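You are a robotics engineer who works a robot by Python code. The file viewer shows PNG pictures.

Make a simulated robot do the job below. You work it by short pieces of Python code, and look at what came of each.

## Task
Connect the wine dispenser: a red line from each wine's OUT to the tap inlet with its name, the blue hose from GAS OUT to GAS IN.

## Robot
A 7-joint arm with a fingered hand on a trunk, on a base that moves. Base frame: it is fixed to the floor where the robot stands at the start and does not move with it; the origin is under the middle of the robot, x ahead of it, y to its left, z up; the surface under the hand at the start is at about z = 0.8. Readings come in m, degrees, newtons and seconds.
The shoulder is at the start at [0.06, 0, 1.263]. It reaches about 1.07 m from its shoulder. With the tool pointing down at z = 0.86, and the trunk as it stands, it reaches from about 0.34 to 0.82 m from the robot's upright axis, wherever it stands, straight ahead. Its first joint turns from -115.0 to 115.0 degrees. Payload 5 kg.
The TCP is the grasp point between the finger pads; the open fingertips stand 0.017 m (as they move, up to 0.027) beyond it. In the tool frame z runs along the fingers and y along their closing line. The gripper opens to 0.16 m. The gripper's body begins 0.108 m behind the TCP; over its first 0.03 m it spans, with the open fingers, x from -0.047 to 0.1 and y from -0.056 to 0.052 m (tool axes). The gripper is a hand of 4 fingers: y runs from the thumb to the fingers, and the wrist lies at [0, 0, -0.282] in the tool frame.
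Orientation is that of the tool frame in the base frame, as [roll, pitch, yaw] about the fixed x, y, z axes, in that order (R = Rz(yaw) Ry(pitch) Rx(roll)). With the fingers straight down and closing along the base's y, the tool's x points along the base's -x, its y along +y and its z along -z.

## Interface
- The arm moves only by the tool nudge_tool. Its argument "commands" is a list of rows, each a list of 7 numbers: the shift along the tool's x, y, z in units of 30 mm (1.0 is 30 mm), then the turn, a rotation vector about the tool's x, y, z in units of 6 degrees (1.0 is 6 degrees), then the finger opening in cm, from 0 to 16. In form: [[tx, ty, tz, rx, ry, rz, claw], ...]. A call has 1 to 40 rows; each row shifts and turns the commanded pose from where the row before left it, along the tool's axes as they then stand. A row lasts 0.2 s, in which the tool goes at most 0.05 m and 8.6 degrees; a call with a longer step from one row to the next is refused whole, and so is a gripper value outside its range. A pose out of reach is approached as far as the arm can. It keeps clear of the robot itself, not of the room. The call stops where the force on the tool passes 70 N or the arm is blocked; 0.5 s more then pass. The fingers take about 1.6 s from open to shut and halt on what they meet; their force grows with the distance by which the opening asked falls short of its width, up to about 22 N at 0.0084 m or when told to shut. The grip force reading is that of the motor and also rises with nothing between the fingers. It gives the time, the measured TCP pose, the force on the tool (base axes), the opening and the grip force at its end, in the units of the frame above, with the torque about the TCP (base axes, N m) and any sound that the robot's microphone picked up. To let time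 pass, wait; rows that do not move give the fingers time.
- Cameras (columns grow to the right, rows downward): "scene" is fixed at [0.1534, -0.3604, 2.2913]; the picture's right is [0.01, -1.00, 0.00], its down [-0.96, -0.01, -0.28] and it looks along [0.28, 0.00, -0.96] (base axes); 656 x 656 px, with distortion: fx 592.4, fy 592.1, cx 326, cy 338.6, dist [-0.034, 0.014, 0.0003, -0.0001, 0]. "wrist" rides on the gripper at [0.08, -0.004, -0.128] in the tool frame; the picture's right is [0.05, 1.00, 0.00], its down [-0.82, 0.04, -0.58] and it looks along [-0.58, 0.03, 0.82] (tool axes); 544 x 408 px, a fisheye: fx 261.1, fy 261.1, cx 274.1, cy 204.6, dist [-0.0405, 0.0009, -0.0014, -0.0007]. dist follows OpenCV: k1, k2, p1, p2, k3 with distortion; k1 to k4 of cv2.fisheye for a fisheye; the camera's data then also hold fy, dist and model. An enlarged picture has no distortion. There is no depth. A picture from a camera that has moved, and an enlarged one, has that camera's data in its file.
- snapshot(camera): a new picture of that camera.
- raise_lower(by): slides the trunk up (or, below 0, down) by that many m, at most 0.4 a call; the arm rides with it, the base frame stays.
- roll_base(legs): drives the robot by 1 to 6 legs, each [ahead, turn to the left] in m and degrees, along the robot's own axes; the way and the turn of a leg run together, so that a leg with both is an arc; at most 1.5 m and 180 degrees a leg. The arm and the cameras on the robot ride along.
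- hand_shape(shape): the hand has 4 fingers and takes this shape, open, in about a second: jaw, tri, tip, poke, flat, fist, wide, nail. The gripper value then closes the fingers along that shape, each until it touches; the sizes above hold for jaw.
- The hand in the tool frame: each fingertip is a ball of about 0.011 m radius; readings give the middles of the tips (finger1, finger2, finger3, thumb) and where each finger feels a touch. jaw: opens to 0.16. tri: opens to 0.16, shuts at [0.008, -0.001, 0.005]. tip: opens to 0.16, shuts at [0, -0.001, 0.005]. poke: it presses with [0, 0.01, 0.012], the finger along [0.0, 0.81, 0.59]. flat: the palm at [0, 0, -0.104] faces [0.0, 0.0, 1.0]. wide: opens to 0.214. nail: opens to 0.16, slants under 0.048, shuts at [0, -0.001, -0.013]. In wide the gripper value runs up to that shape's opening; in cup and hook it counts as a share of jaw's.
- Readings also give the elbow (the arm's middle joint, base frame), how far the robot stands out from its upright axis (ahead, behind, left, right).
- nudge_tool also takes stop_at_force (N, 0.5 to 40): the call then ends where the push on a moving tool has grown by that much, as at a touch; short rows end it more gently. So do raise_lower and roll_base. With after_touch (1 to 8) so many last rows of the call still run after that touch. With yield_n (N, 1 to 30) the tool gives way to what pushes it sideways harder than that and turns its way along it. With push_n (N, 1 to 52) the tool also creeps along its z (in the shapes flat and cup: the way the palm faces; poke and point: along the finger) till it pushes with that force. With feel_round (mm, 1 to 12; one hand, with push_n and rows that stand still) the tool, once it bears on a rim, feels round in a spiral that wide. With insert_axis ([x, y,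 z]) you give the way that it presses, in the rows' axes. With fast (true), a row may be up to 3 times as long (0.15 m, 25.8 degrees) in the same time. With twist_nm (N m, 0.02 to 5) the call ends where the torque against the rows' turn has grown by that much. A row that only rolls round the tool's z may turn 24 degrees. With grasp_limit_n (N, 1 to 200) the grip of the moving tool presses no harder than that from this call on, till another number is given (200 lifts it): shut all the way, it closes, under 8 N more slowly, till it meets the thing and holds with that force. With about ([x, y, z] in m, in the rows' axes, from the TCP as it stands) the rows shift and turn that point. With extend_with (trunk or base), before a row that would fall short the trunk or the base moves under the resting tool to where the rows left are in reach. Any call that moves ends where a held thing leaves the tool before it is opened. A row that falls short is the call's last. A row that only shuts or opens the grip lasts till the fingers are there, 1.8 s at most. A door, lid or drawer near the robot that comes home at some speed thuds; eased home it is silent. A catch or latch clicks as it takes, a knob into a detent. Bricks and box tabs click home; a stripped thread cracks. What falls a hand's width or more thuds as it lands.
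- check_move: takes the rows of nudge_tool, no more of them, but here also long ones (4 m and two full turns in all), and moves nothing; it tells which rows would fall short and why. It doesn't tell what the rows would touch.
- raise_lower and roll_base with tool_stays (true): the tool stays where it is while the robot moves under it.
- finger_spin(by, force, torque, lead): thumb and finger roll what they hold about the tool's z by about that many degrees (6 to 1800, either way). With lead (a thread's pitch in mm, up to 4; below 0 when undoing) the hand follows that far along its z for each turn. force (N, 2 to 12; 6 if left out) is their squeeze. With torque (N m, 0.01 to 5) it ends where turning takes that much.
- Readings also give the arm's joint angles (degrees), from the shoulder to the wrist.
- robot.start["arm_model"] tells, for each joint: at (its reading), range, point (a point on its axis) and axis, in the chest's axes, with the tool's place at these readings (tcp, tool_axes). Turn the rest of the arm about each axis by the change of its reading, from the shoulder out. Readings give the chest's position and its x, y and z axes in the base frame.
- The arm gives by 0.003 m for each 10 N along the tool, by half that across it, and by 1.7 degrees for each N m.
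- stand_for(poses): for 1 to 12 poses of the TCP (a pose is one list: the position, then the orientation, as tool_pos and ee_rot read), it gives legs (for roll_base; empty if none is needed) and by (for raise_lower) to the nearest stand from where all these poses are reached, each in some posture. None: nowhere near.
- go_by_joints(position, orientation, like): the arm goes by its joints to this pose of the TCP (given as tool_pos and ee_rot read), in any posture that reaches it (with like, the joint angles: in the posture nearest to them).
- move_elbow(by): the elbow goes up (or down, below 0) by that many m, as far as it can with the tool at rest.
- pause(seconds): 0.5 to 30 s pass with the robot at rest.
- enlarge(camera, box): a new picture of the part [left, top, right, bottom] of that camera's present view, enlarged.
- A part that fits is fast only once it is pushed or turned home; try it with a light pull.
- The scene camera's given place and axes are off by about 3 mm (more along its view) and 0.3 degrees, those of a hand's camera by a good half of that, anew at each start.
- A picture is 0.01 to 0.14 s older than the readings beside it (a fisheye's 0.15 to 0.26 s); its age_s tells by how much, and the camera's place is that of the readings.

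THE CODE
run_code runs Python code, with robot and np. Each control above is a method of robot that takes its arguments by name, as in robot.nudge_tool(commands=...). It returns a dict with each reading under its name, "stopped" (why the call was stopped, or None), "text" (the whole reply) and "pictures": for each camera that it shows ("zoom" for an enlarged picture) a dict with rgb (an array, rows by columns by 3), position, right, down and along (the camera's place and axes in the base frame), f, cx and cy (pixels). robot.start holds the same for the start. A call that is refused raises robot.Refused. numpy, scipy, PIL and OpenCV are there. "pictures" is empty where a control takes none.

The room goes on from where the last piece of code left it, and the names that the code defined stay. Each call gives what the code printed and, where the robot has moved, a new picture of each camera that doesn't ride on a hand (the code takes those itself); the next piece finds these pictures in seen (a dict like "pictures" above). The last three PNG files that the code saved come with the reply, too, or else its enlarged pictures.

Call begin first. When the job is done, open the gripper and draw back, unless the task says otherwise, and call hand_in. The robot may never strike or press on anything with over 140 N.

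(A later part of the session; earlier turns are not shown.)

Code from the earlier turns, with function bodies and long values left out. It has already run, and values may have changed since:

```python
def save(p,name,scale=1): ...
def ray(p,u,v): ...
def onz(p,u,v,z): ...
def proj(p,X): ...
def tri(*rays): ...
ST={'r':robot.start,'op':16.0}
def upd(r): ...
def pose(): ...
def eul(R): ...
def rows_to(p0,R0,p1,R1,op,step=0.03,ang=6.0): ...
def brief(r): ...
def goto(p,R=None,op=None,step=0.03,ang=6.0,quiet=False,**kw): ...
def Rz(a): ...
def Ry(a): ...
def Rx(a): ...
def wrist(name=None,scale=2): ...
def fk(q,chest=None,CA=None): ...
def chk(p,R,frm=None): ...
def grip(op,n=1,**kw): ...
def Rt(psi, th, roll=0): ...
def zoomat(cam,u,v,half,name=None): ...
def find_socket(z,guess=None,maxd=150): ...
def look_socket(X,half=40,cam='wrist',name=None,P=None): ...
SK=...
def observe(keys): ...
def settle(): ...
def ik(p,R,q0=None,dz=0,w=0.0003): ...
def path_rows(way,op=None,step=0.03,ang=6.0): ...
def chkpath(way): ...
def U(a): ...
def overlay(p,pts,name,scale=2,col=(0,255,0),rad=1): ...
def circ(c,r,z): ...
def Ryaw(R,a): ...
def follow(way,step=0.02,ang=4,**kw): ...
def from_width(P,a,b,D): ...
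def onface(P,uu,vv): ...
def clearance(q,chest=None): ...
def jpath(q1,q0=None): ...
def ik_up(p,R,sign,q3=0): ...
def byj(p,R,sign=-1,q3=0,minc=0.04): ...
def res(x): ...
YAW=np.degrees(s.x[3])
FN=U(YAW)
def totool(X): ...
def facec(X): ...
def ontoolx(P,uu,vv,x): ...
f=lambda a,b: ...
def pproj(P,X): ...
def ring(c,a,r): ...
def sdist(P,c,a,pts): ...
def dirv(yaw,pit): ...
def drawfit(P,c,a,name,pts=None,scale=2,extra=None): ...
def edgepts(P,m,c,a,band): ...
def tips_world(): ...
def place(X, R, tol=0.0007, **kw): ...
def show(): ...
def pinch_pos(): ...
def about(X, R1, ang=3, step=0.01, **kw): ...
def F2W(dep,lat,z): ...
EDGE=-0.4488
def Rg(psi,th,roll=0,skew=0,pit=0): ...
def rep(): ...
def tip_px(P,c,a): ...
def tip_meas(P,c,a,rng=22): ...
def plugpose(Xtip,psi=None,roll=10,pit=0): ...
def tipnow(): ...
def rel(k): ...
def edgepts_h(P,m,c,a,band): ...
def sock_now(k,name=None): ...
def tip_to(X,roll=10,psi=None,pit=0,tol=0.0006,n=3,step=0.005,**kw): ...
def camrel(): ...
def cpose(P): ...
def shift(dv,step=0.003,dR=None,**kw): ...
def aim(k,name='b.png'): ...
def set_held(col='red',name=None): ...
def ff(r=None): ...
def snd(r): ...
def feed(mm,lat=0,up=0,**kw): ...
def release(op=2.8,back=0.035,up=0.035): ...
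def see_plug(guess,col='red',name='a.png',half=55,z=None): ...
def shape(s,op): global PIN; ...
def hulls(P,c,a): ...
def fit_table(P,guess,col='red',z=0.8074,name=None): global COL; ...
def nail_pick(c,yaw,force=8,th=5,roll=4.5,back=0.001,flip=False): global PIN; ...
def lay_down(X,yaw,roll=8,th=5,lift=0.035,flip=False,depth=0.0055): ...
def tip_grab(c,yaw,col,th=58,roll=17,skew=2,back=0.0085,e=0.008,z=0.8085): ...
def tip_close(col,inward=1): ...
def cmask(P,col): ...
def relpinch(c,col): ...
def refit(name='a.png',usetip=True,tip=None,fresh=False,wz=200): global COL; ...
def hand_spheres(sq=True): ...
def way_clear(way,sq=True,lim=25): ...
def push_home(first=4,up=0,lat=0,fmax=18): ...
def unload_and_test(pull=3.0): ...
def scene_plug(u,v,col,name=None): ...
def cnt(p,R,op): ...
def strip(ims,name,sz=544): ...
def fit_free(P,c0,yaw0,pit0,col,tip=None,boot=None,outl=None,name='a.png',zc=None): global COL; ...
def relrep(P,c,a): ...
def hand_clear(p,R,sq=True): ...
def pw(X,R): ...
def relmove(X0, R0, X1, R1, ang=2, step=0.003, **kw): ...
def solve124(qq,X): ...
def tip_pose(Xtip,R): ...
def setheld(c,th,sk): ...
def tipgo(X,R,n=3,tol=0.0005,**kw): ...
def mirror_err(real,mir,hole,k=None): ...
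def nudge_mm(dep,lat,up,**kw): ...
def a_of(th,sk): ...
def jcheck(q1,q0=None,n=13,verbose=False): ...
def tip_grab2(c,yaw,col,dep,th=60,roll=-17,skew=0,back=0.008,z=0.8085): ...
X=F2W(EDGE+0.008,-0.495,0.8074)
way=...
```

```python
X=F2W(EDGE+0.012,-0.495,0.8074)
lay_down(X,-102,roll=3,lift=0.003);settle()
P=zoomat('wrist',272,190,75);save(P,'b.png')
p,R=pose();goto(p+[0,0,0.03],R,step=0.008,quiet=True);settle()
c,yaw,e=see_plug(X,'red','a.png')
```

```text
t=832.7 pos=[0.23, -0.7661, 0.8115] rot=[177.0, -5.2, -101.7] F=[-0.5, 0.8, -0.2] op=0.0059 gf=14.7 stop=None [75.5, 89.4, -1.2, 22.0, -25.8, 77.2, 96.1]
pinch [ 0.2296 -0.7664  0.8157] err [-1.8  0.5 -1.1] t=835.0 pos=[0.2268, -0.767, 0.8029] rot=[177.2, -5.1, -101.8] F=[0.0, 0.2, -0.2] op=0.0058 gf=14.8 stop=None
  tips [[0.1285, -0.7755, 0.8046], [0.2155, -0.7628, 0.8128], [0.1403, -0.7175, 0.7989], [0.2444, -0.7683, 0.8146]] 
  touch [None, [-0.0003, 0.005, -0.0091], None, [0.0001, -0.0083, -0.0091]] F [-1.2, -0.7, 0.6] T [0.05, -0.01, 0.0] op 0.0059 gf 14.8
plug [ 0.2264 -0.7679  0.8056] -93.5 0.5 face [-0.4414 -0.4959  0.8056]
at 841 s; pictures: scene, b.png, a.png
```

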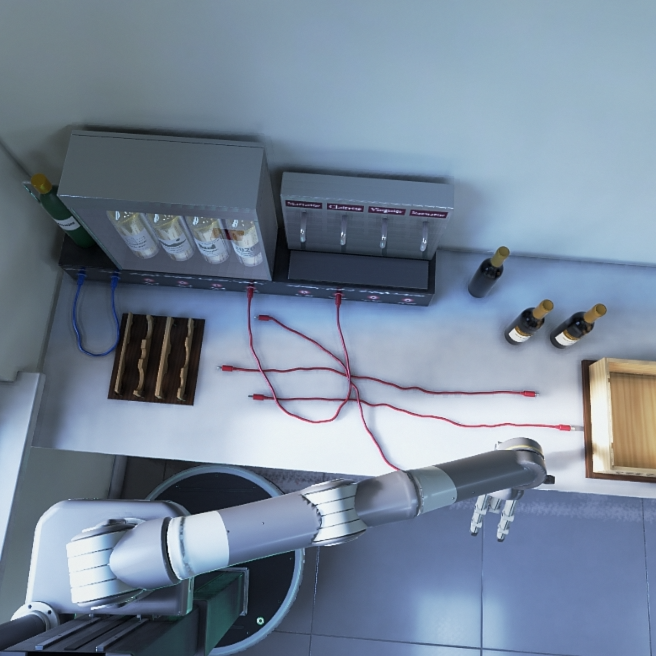

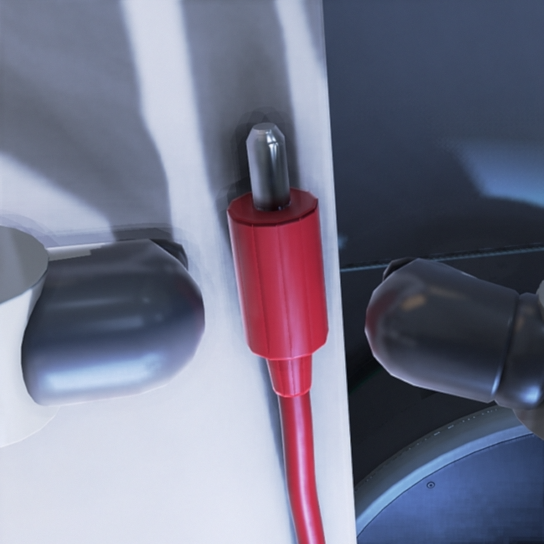

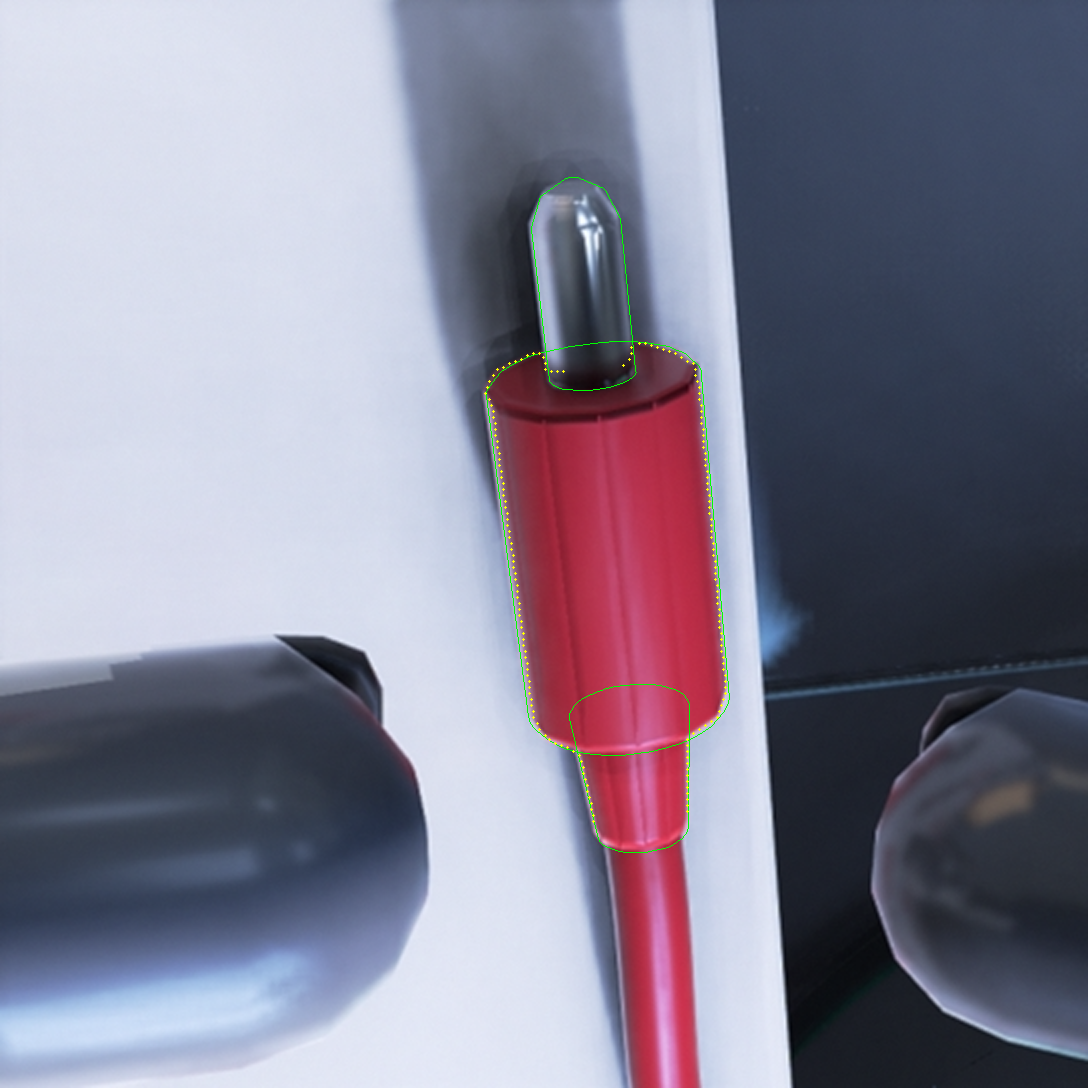

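```python
p,R=pose();goto(p+[0.0,0.03,0.03],R,step=0.02,quiet=True)
shape('tip',3.6)
Rq=Rg(yaw,58,-15,4);fc=facec(c);Xh=F2W(-0.444,fc[1]+0.008,0.85)
way=[pw(Xh+[0,0.01,0.02],Rg(yaw,30,-5,4)),pw(Xh,Rq)];print(way_clear(way,False),chkpath(way))
follow(way,step=0.015,ang=5);settle()
c,yaw,e=see_plug(c,'red','b.png')
tip_grab2(c,yaw,'red',-0.4435,skew=4)
grip(2.3);o=relpinch(c,'red')
```

```text
{} 6 rows: every row is in reach
t=848.8 pos=[0.2205, -0.7526, 0.8538] rot=[-153.9, -54.0, -119.1] F=[1.0, -0.7, -0.1] op=0.037 gf=0.0 stop=None [50.3, 71.5, -29.0, 95.0, 21.2, -39.2, 146.3]
plug [ 0.2253 -0.7709  0.8056] -93.6 0.6 face [-0.4423 -0.499   0.8056]
pinch [ 0.2241 -0.764   0.823 ] err [-0.6 -1.2  0.5] t=851.0 pos=[0.222, -0.7594, 0.8249] rot=[-149.4, -55.0, -123.7] F=[-0.7, -0.1, -0.6] op=0.037 gf=0.1 stop=None
pinch [ 0.2246 -0.7632  0.8079] err [-0.  -0.4 -0.6] t=853.7 pos=[0.2226, -0.7586, 0.8098] rot=[-149.5, -55.0, -123.7] F=[0.1, 0.0, 0.3] op=0.037 gf=0.1 stop=None
  tips [[0.0944, -0.7436, 0.8053], [0.1955, -0.7598, 0.798], [0.1143, -0.7155, 0.756], [0.2522, -0.7658, 0.8167]] 
  touch None F [-0.2, -0.04, 0.18] T [-0.02, -0.01, 0.03] op 0.037 gf 0.0
t=855.3 pos=[0.2227, -0.7585, 0.8096] rot=[-149.5, -54.9, -123.6] F=[0.5, -0.1, 0.4] op=0.0223 gf=0.2 stop=None [[0.0294, 0.1177, -0.0089], [-0.0003, 0.0151, 0.0043], [-0.0296, 0.1204, -0.0118], [0.0004, -0.0223, 0.0028]]
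plug rel pinch (along, lateral, up) mm [ 8.7  1.6 -3.5] yaw -93.2
at 855 s; pictures: scene, b.png, a.png
```

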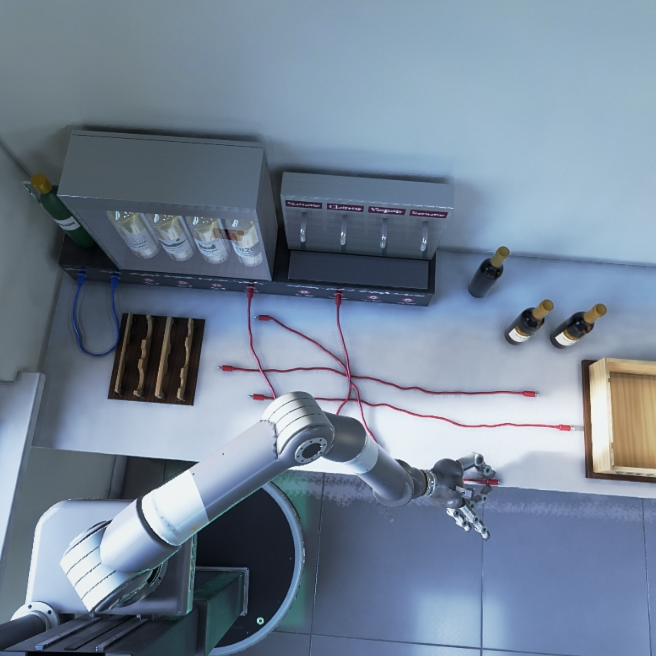

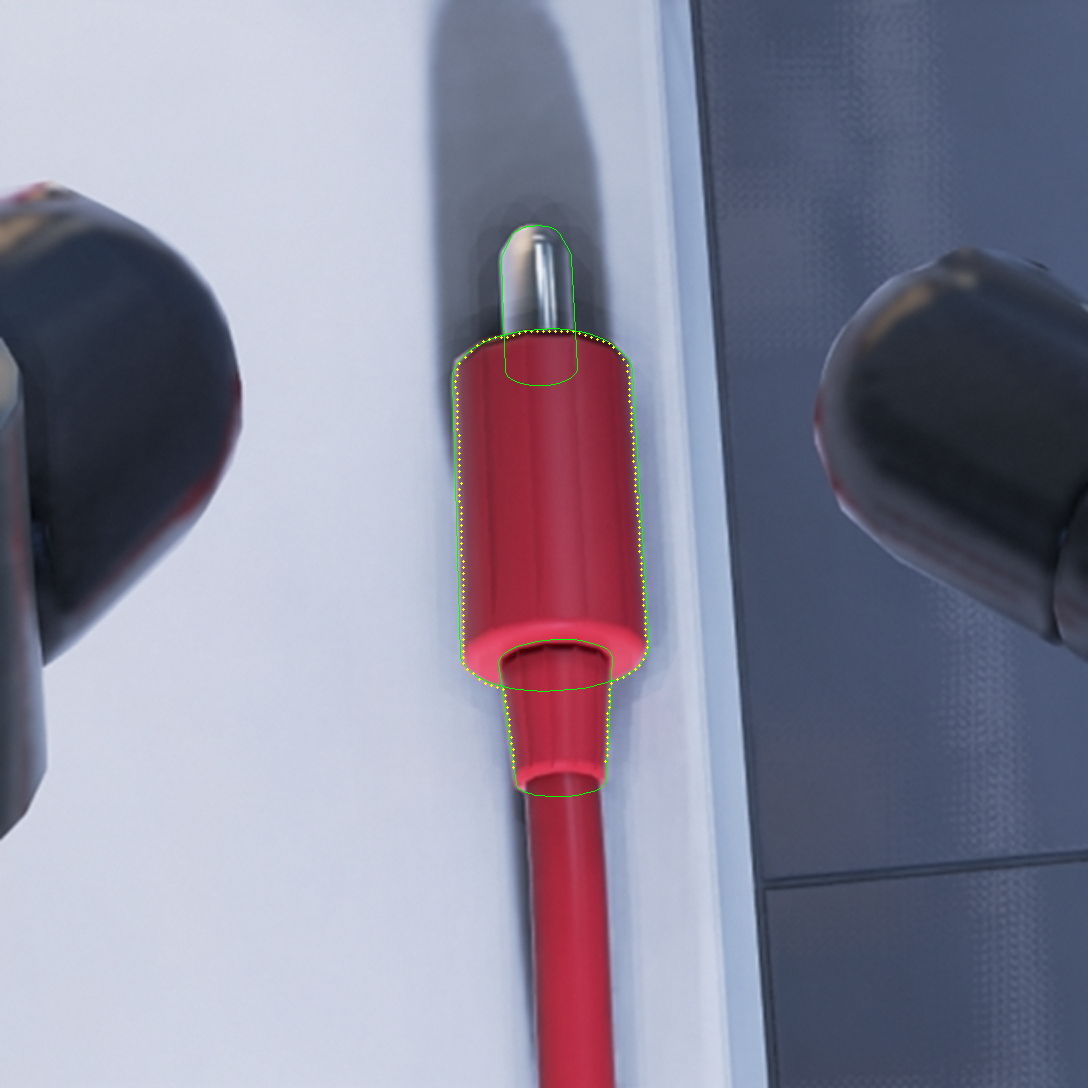

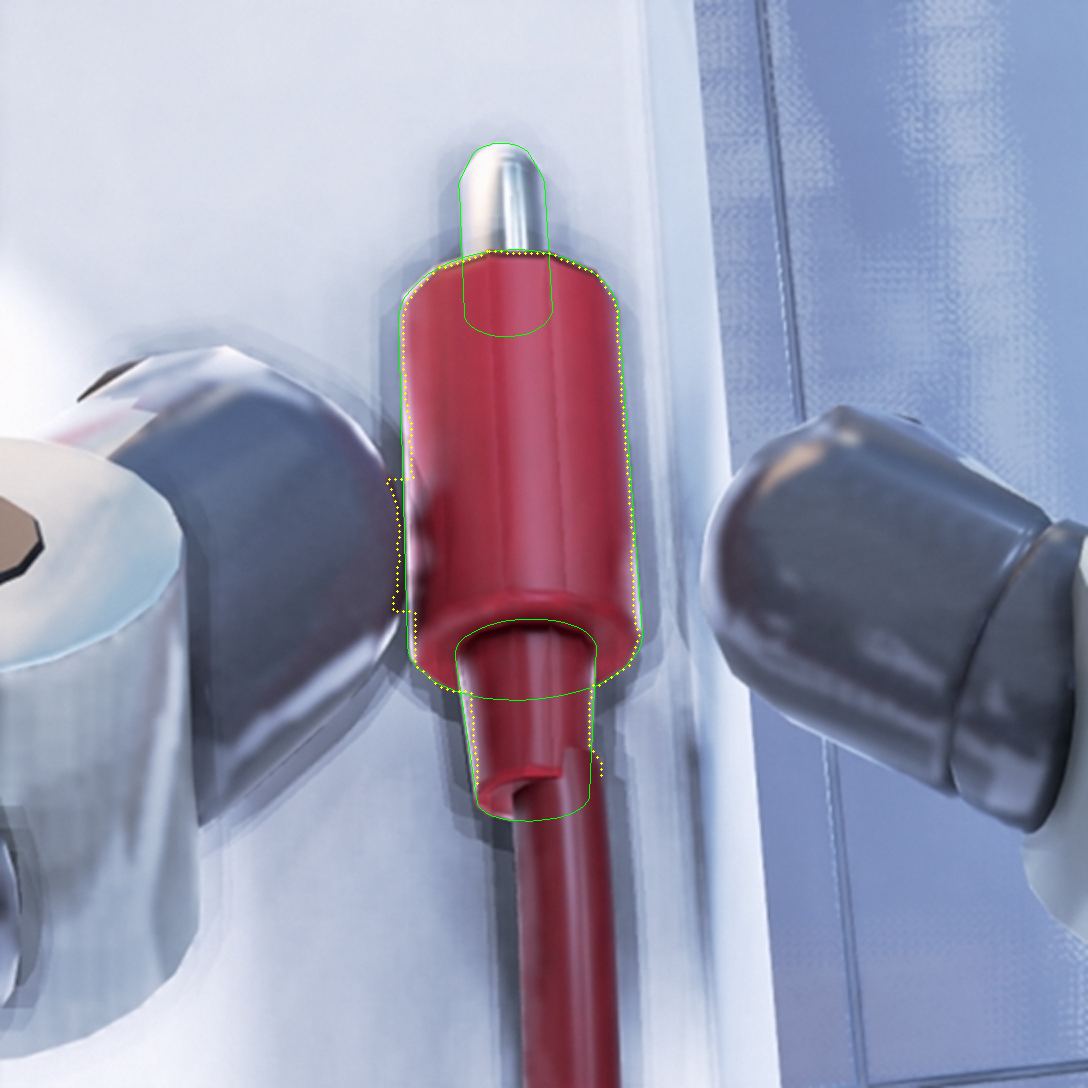

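```python
tip_close('red')
CUR='rt'
way=[plugpose(F2W(-0.41,-0.53,0.865),psi=-88,roll=8),plugpose(F2W(-0.33,-0.50,0.865),psi=-62,roll=12),plugpose(F2W(-0.21,-0.39,0.865),psi=-35,roll=14),plugpose(F2W(-0.10,-0.30,0.86),psi=-14,roll=15),plugpose(SK[CUR]-FN*0.03+[0,0,0.004],roll=15)]
print(way_clear(way,lim=60),chkpath(way))
```

```text
tips [[0.116, -0.7604, 0.803], [0.209, -0.7623, 0.8025], [0.1345, -0.7314, 0.7548], [0.2411, -0.7651, 0.8136]] 
  touch [None, [-0.0007, 0.0075, 0.006], None, [-0.001, -0.0081, 0.0038]] F [0.02, 0.15, -0.04] T [0.01, 0.01, 0.06] op 0.0113 gf 5.9
held c [ 2.0435  0.0122 14.1622] theta 60.2 skew 4.8 pinch depth mm 21.2 spare behind front mm 9.5
  tips [[0.1237, -0.7641, 0.8168], [0.2114, -0.7619, 0.815], [0.1429, -0.7354, 0.7675], [0.2407, -0.7642, 0.8256]] 
  touch [None, [0.0004, 0.007, 0.0056], None, [-0.0005, -0.0076, 0.0036]] F [-0.39, 0.02, -0.11] T [0.03, 0.01, 0.0] op 0.0114 gf 22.1
refit change [-0.3  0.4 -0.   0.4 -0.   2. ]
held c [ 1.9691  0.406  13.9348] theta 59.9 skew 4.8 pinch depth mm 21.9 spare behind front mm 6.5
{'counter': (27, 17), 'plinth': (52, 17)} 14 rows: every row is in reach
at 861 s; pictures: scene, b.png, c.png
```

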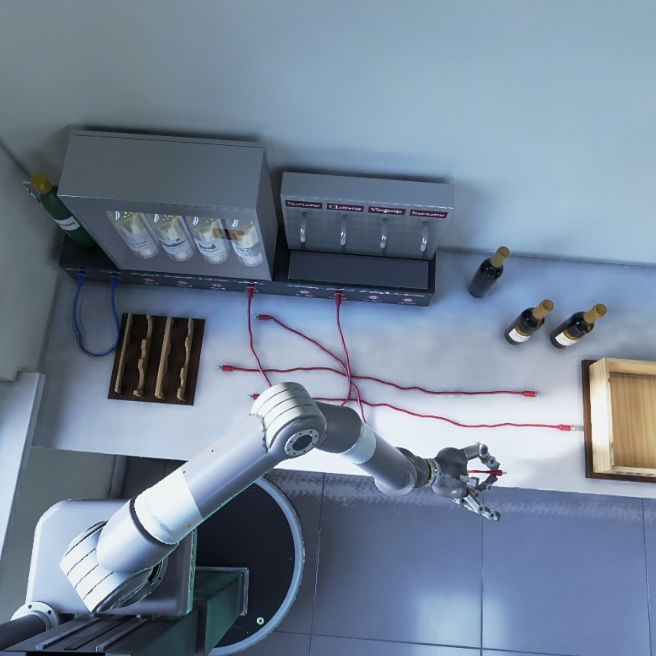

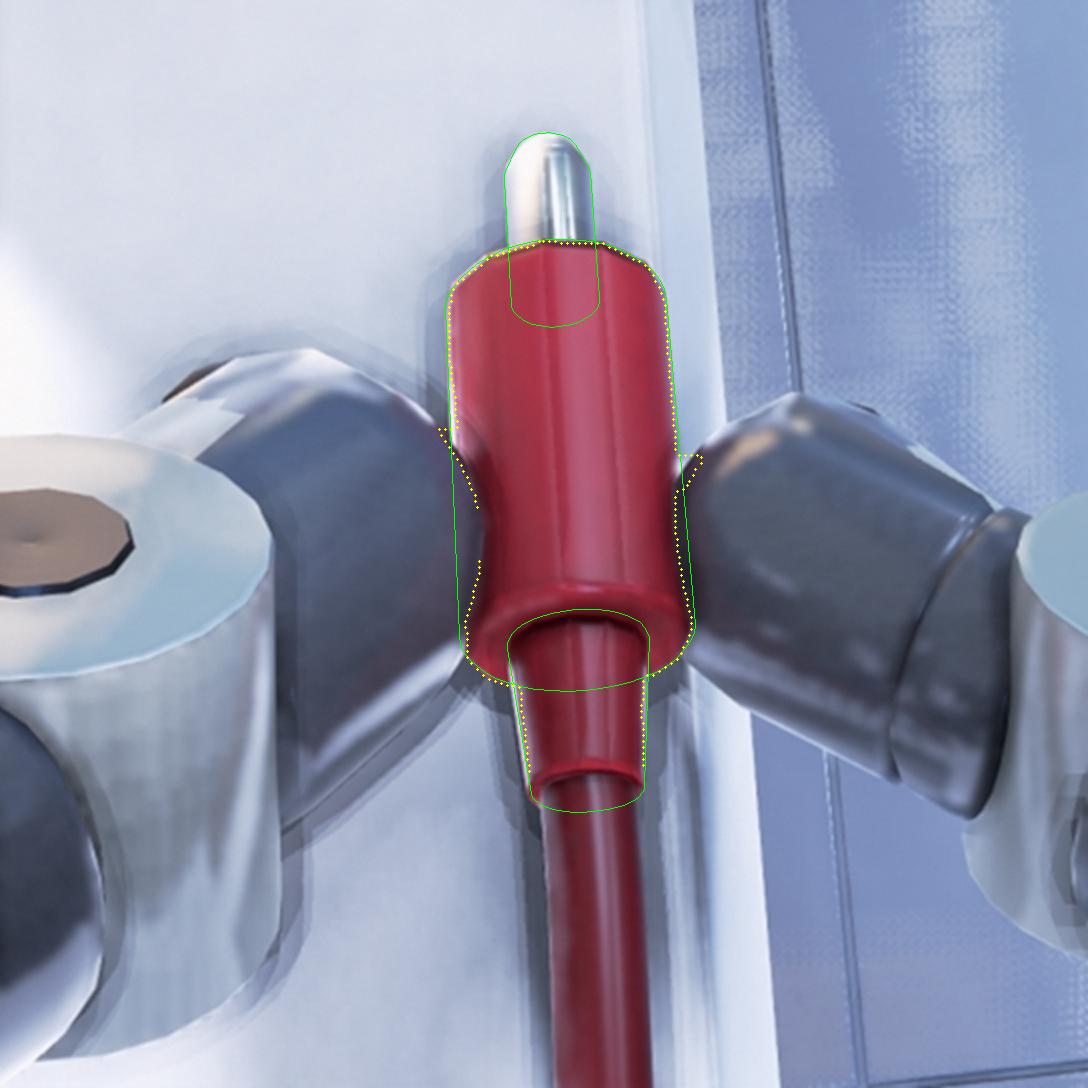

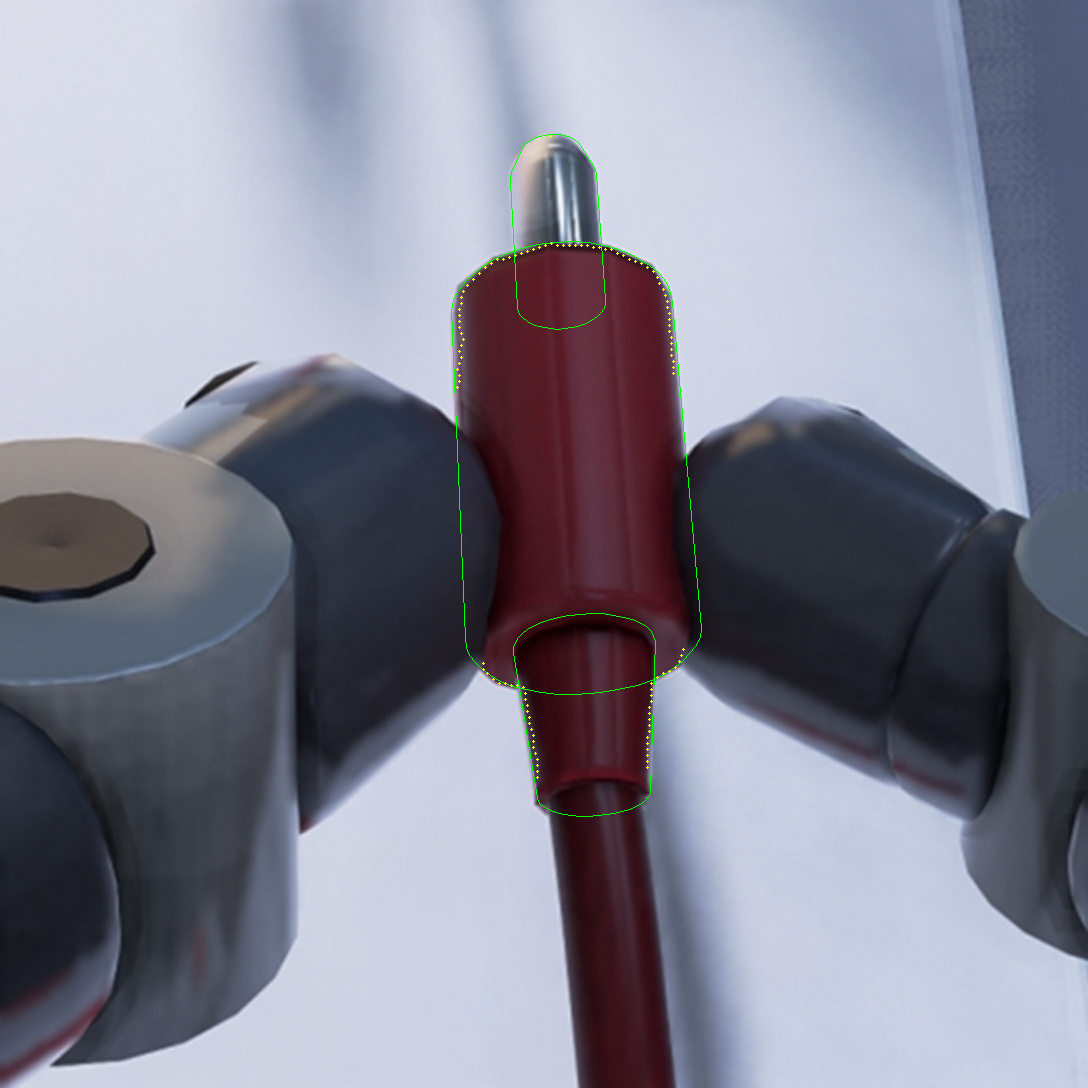

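```python
follow(way[:4],step=0.02,ang=5);settle();P=refit('c.png')
follow([plugpose(SK[CUR]-FN*0.03+[0,0,0.002],roll=15)],step=0.015);settle();wrist('w.png');print(ST['r']['elbow'])
tip_to(SK[CUR]-FN*0.005,roll=15);settle();aim(CUR)
```

```text
t=866.8 pos=[0.5396, -0.5827, 0.8659] rot=[151.1, -58.2, 6.3] F=[0.5, -0.2, -0.6] op=0.0113 gf=21.8 stop=None [37.1, 73.2, -30.5, 94.3, -13.1, -73.5, 130.5]
refit change [-0.1 -0.1 -0.   1.9 -0.4  1. ]
held c [ 2.1155  0.2415 13.701 ] theta 58.0 skew 5.1 pinch depth mm 21.7 spare behind front mm 6.1
t=869.0 pos=[0.6137, -0.5645, 0.8477] rot=[151.9, -56.0, 14.5] F=[0.2, 0.2, 0.4] op=0.0113 gf=21.7 stop=None [34.4, 76.1, -31.4, 84.0, -22.3, -68.8, 134.5]
[0.3639, -0.2327, 1.2888]
tip - socket mm [-5.9  2.2 -2. ] angles [-0.2 -0.2] socket-model [-0.  -0.2 -1.5]
at 873 s; pictures: scene, c.png, w.png, b.png
```

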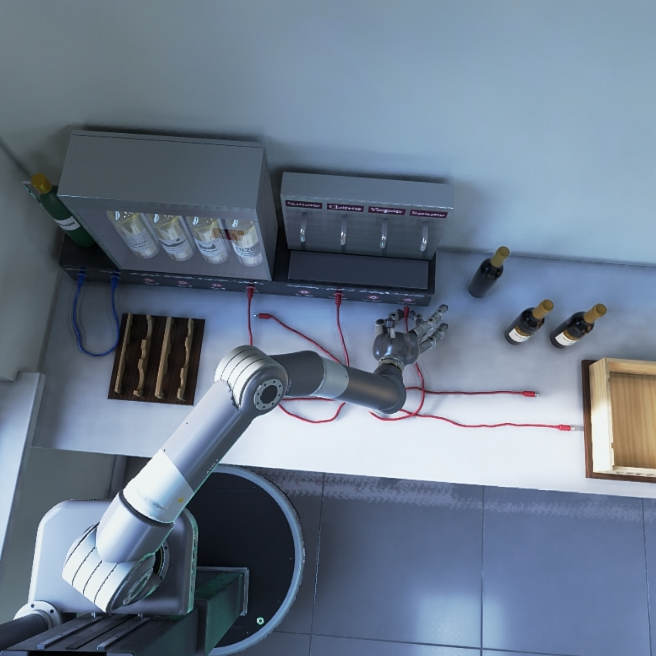

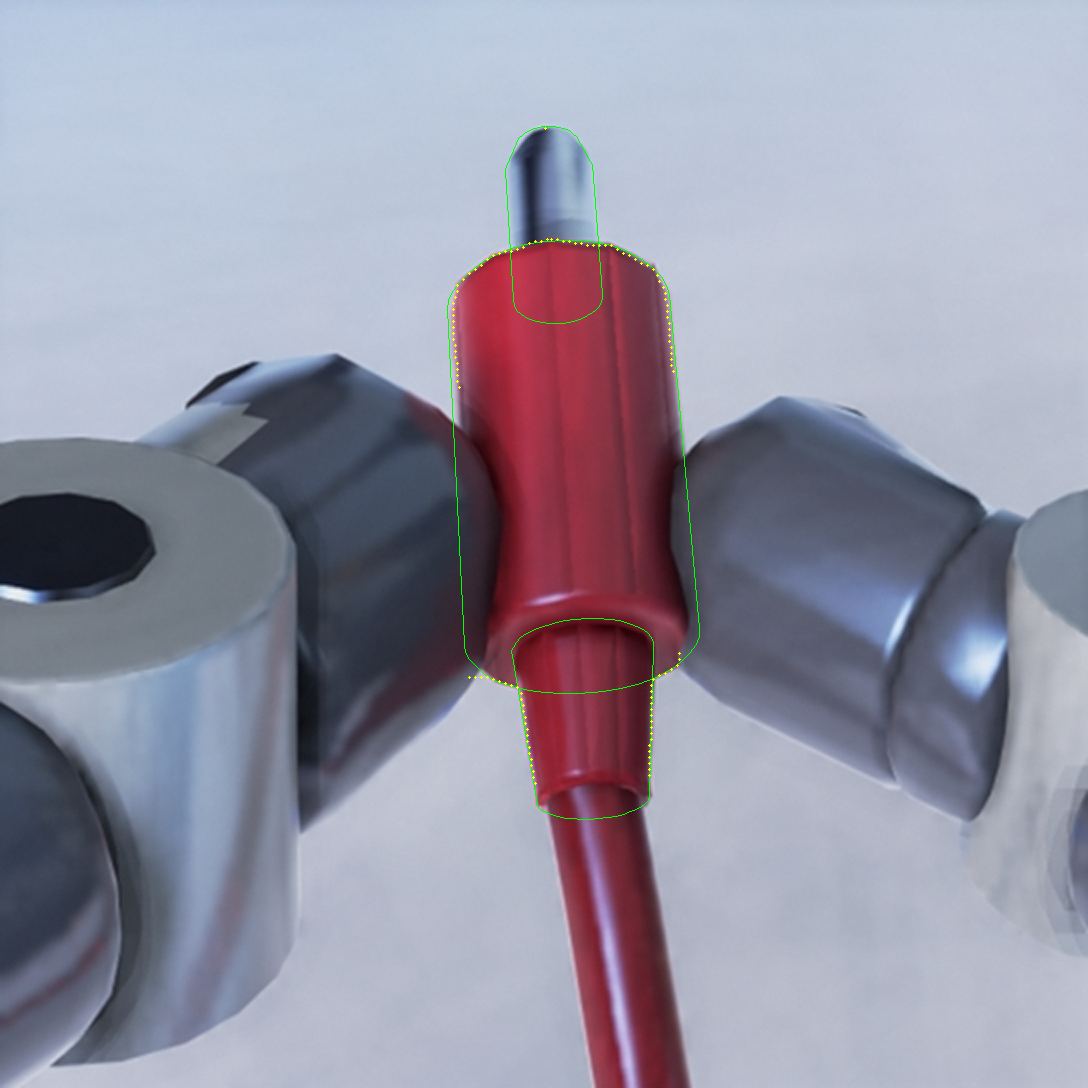

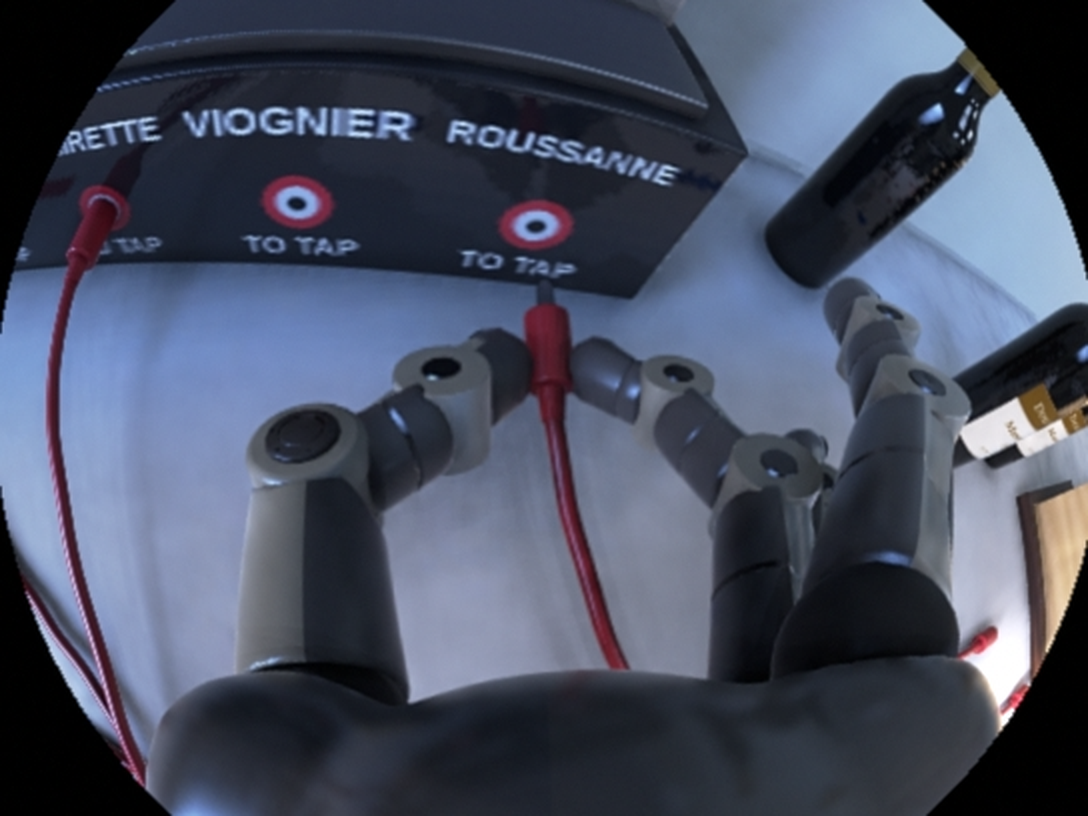

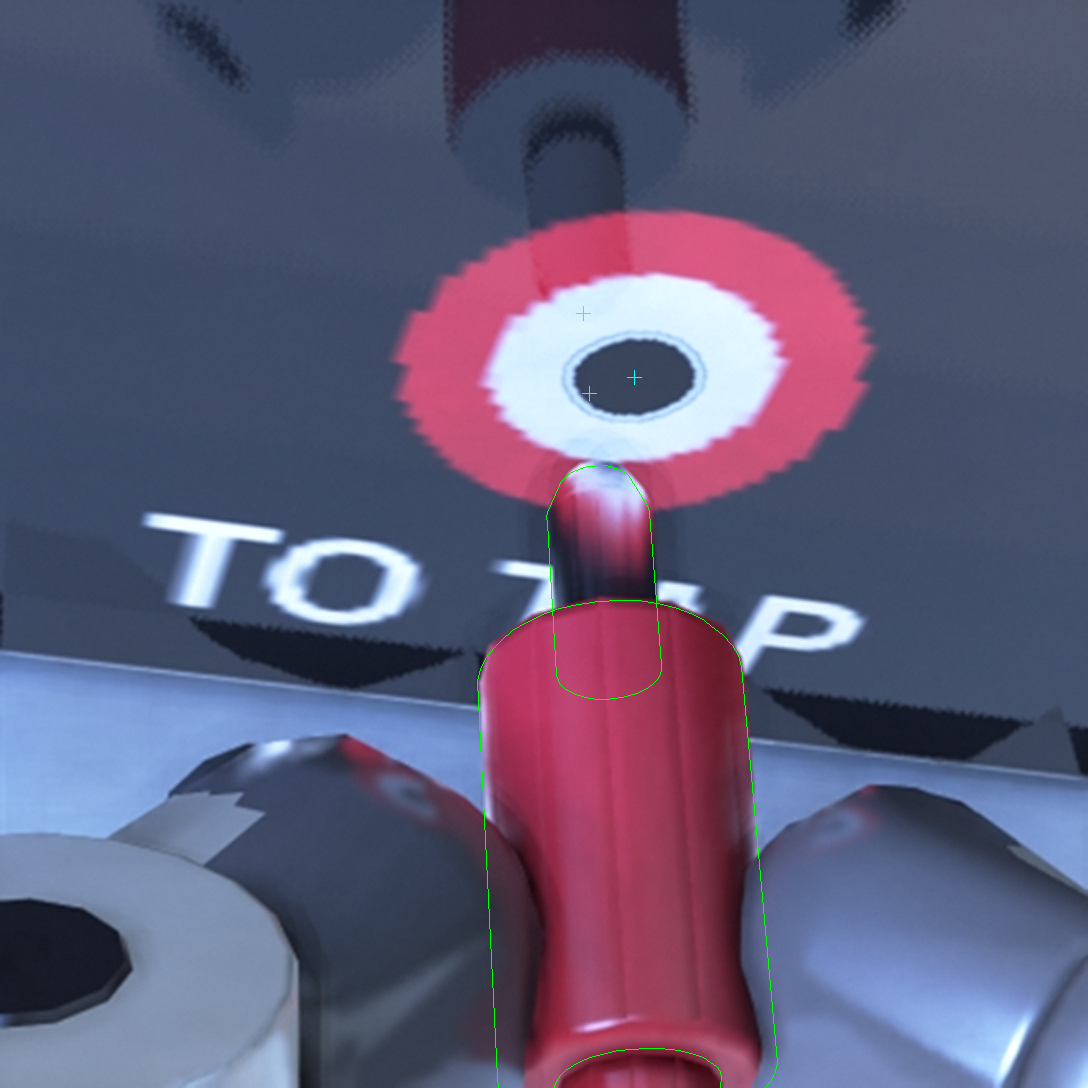

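```python
eb=mirror_err((609,667),(573,138),(634,377))
nudge_mm(2.5,-eb[1]*0.85,-eb[2]*0.85);aim(CUR)
```

```text
tip - hole (depth, lat, up) mm [-19.2   2.1  -1.9]
F [-0.1  0.2  0.1] op 0.0113 gf 22.1 touch [1, 3] [] 
tip - socket mm [-3.1 -0.5 -0.5] angles [-0.2 -0.1] socket-model [-0.1 -1.2 -0.5]
at 874 s; pictures: scene, b.png
```

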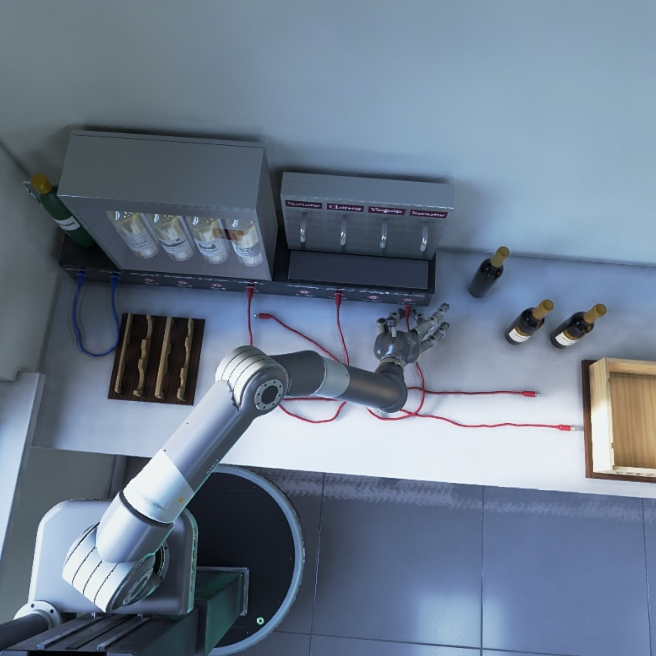

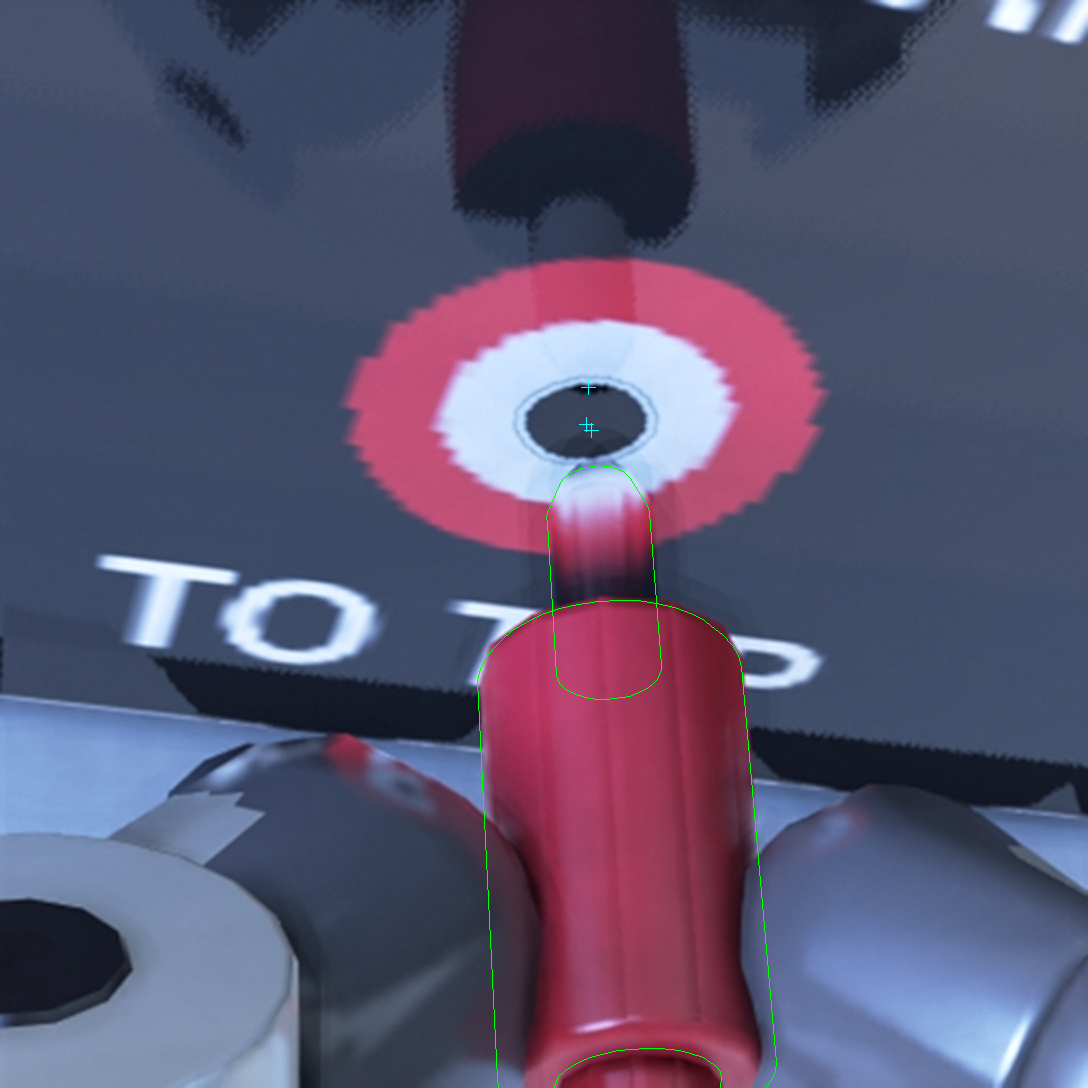

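```python
ok=push_home(first=4,lat=0.2,up=0.0,fmax=22);print('snap',ok)
```

```text
tip [-0.8 -1.8 -0.3] F [ 0.4 -0.3 -0.4] op 0.0113 touch [1, 3] [] 
tip [ 2.6 -0.1 -1.1] F [-0.  -0.2 -0.3] op 0.0114 touch [1, 3] [] 
tip [ 4.4 -0.3 -0.5] F [-2.2  0.1 -0.3] op 0.0114 touch [1, 3] [] 
tip [ 5.  -0.5 -0.6] F [-3.3  0.2 -0.6] op 0.0114 touch [1, 3] [] 
tip [ 8.5 -1.4 -0.7] F [-3.3  0.8 -0.1] op 0.0115 touch [1, 3] [] 
tip [ 8.6 -1.1 -1.2] F [-5.   1.  -0.8] op 0.0115 touch [1, 3] [] 
tip [ 9.2 -1.5 -1.4] F [-8.   1.4 -0.3] op 0.0116 touch [1, 3] [] 
tip [ 9.4 -2.1 -1.2] F [-10.2   1.8   0.1] op 0.0114 touch [1, 3] [] 
tip [10.  -2.7 -0.4] F [-12.3   2.9  -0.1] op 0.0114 touch [1, 3] [] 
tip [14.  -2.3 -1. ] F [-9.7  2.  -0.2] op 0.0118 touch [1, 3] ['heard: snap'] 
tip [14.1 -2.3 -1. ] F [-10.7   2.8   1.1] op 0.0119 touch [1, 3] [] 
snap True
at 884 s; pictures: scene, a.png
```

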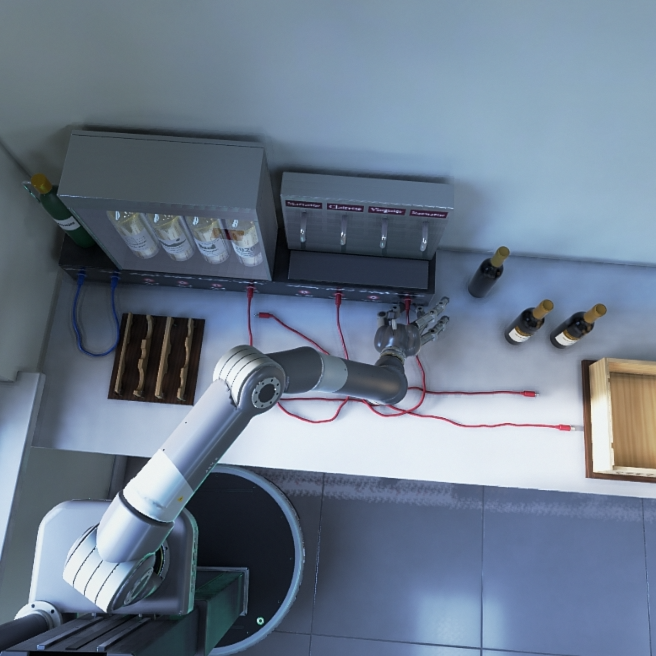

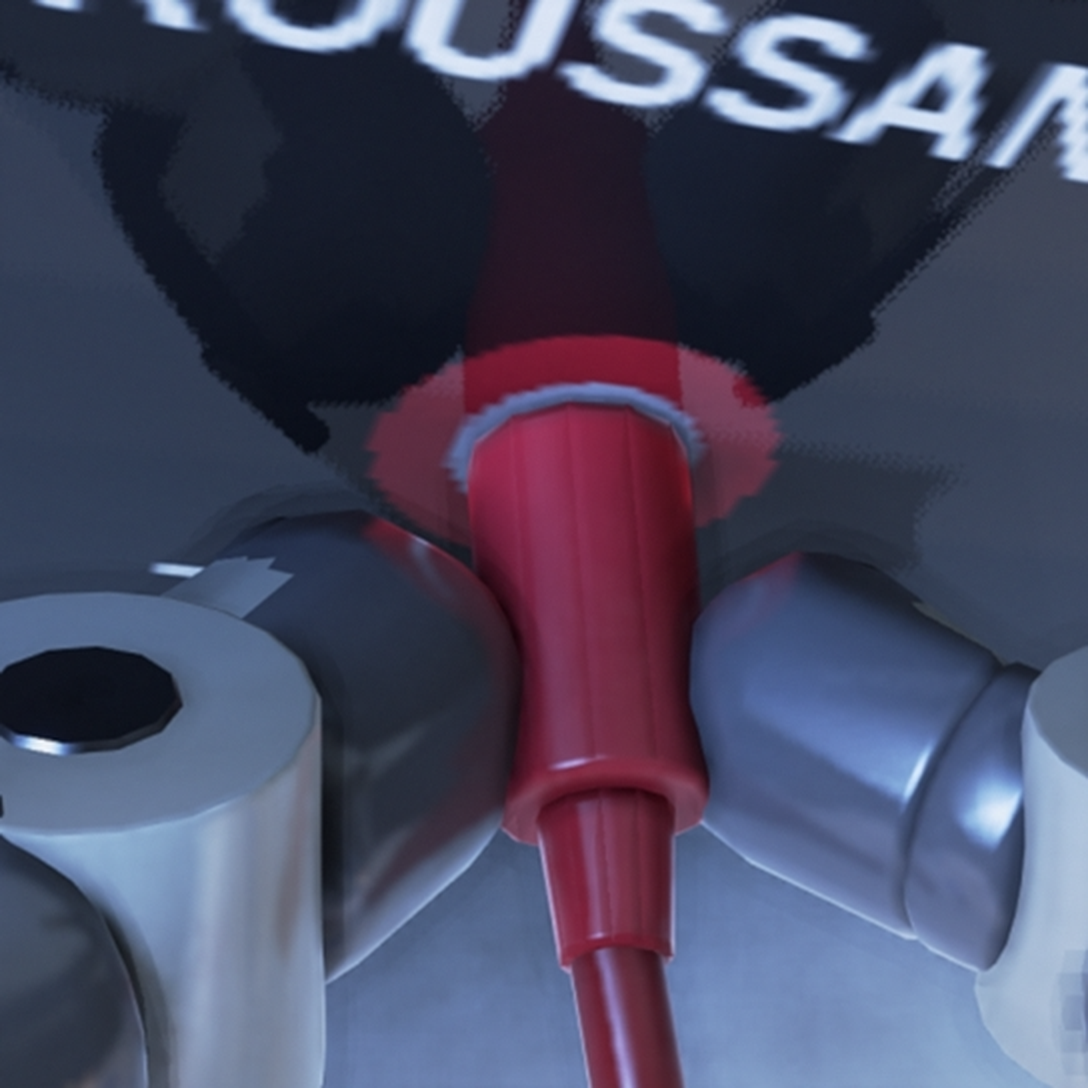

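```python
unload_and_test();release()
way=[pw(F2W(-0.10,-0.25,0.92),Rg(YAW,45,8))];print(way_clear(way,False),chkpath(way));follow(way)
r=upd(robot.raise_lower(by=0.125));print(brief(r),r['chest position'])
zoomat('scene',270,370,130,'b.png')
pt=F2W(-0.22,0.17,0.98);Rv=Rt(86,5,4.5)
for s in (1,-1):
    q,e=ik_up(pt,Rv,s);print(s,q,e,jcheck(q))
for nm,w in (('lay',pw(F2W(-0.44,0.2,0.80),Rt(95,5,8))),('grab',pw(F2W(EDGE+0.008,0.19,0.8085),Rg(95,58,17))),('mid',pw(F2W(-0.28,0.25,0.9),Rg(45,58,20))),('mo',pw(SK['mo']-FN*0.03,Rg(YAW,58,22)))):
    print(nm,ik_up(*w,1),ik_up(*w,-1))
```

```text
tip [13.9 -2.2 -0.6] F [-6.8  2.   0.7] op 0.0117 touch [1, 3] [] 
tip [13.8 -0.7 -0.3] F [-1.5 -0.7 -0. ] op 0.0105 touch [1, 3] [] 
tip [13.5 -0.6 -0.3] F [ 2.4 -0.8  0.5] op 0.0107 touch [1, 3] [] 
tip [13.5 -0.6 -0.3] F [ 2.4 -0.1  1. ] op 0.0106 touch [1, 3] [] 
t=889.0 pos=[0.6577, -0.5698, 0.8426] rot=[151.9, -55.9, 14.6] F=[0.3, 0.1, 0.3] op=0.0158 gf=0.0 stop=None [[0.0301, 0.0958, 0.0033], [-0.0004, 0.0167, 0.0055], [-0.031, 0.0946, 0.0033], [-0.0001, -0.02, 0.0039]]
t=889.9 pos=[0.6581, -0.5697, 0.8428] rot=[151.9, -55.9, 14.7] F=[0.1, 0.3, -0.4] op=0.0285 gf=0.1 stop=None [[0.0296, 0.1226, -0.0133], [0.0002, 0.0238, 0.0061], [-0.0297, 0.1242, -0.0141], [0.0, -0.0262, 0.0034]]
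{} 2 rows: every row is in reach
t=893.8 pos=[0.5797, -0.5464, 0.9238] rot=[169.1, -44.7, 3.9] F=[0.6, 0.1, -0.3] op=0.0288 gf=0.0 stop=None [30.3, 63.0, -39.3, 89.6, -52.2, -64.4, 157.5]
t=895.8 pos=[0.5804, -0.5447, 1.0483] rot=[169.1, -44.7, 4.0] F=[0.6, -0.2, 0.4] op=0.0288 gf=0.0 stop=None [0.0001, 0.0, 1.3479]
1 [ 19.  39.  -0. 123.  18.  18. -42.] 0.0 ({'rack': 168, 'counter': 154, 'plinth': 124, 'cab': 50, 'wall': 396, 'sill': 422, 'bottle': 148}, {'wall': 0.275, 'disp': 0.018, 'bottle': 0.146, 'counter': 0.157})
-1 [  19.   39.   -1.  123. -151.  -18.  146.] 0.0 ({'rack': 173, 'counter': 148, 'plinth': 112, 'cab': 72, 'wall': 403, 'sill': 428, 'bottle': 149}, {'wall': 0.275, 'disp': 0.066, 'bottle': 0.148, 'counter': 0.145})
lay (array([ 30.,  71.,  -0., 141., 154.,  42., 146.]), 0.0) (array([ 30.,  71.,  -0., 141.,  -4., -42., -12.]), 0.0)
grab (array([  60.,   84.,    0.,  103.,   21.,   63., -132.]), 0.0) (array([  60.,   84.,    0.,  103., -125.,  -63.,   82.]), 0.0)
mid (array([  45.,   75.,   -0.,  132.,   91.,   81., -165.]), 0.0) (array([ 45.,  75.,   0., 132., -42., -81.,  62.]), 0.0)
mo (array([ -29.,   82.,  -15.,  103., -164.,   65., -116.]), 0.0) (array([-13.,  80.,   0., 103.,  50., -75.,  88.]), 0.0)
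at 896 s; pictures: scene, a.png, b.png
```

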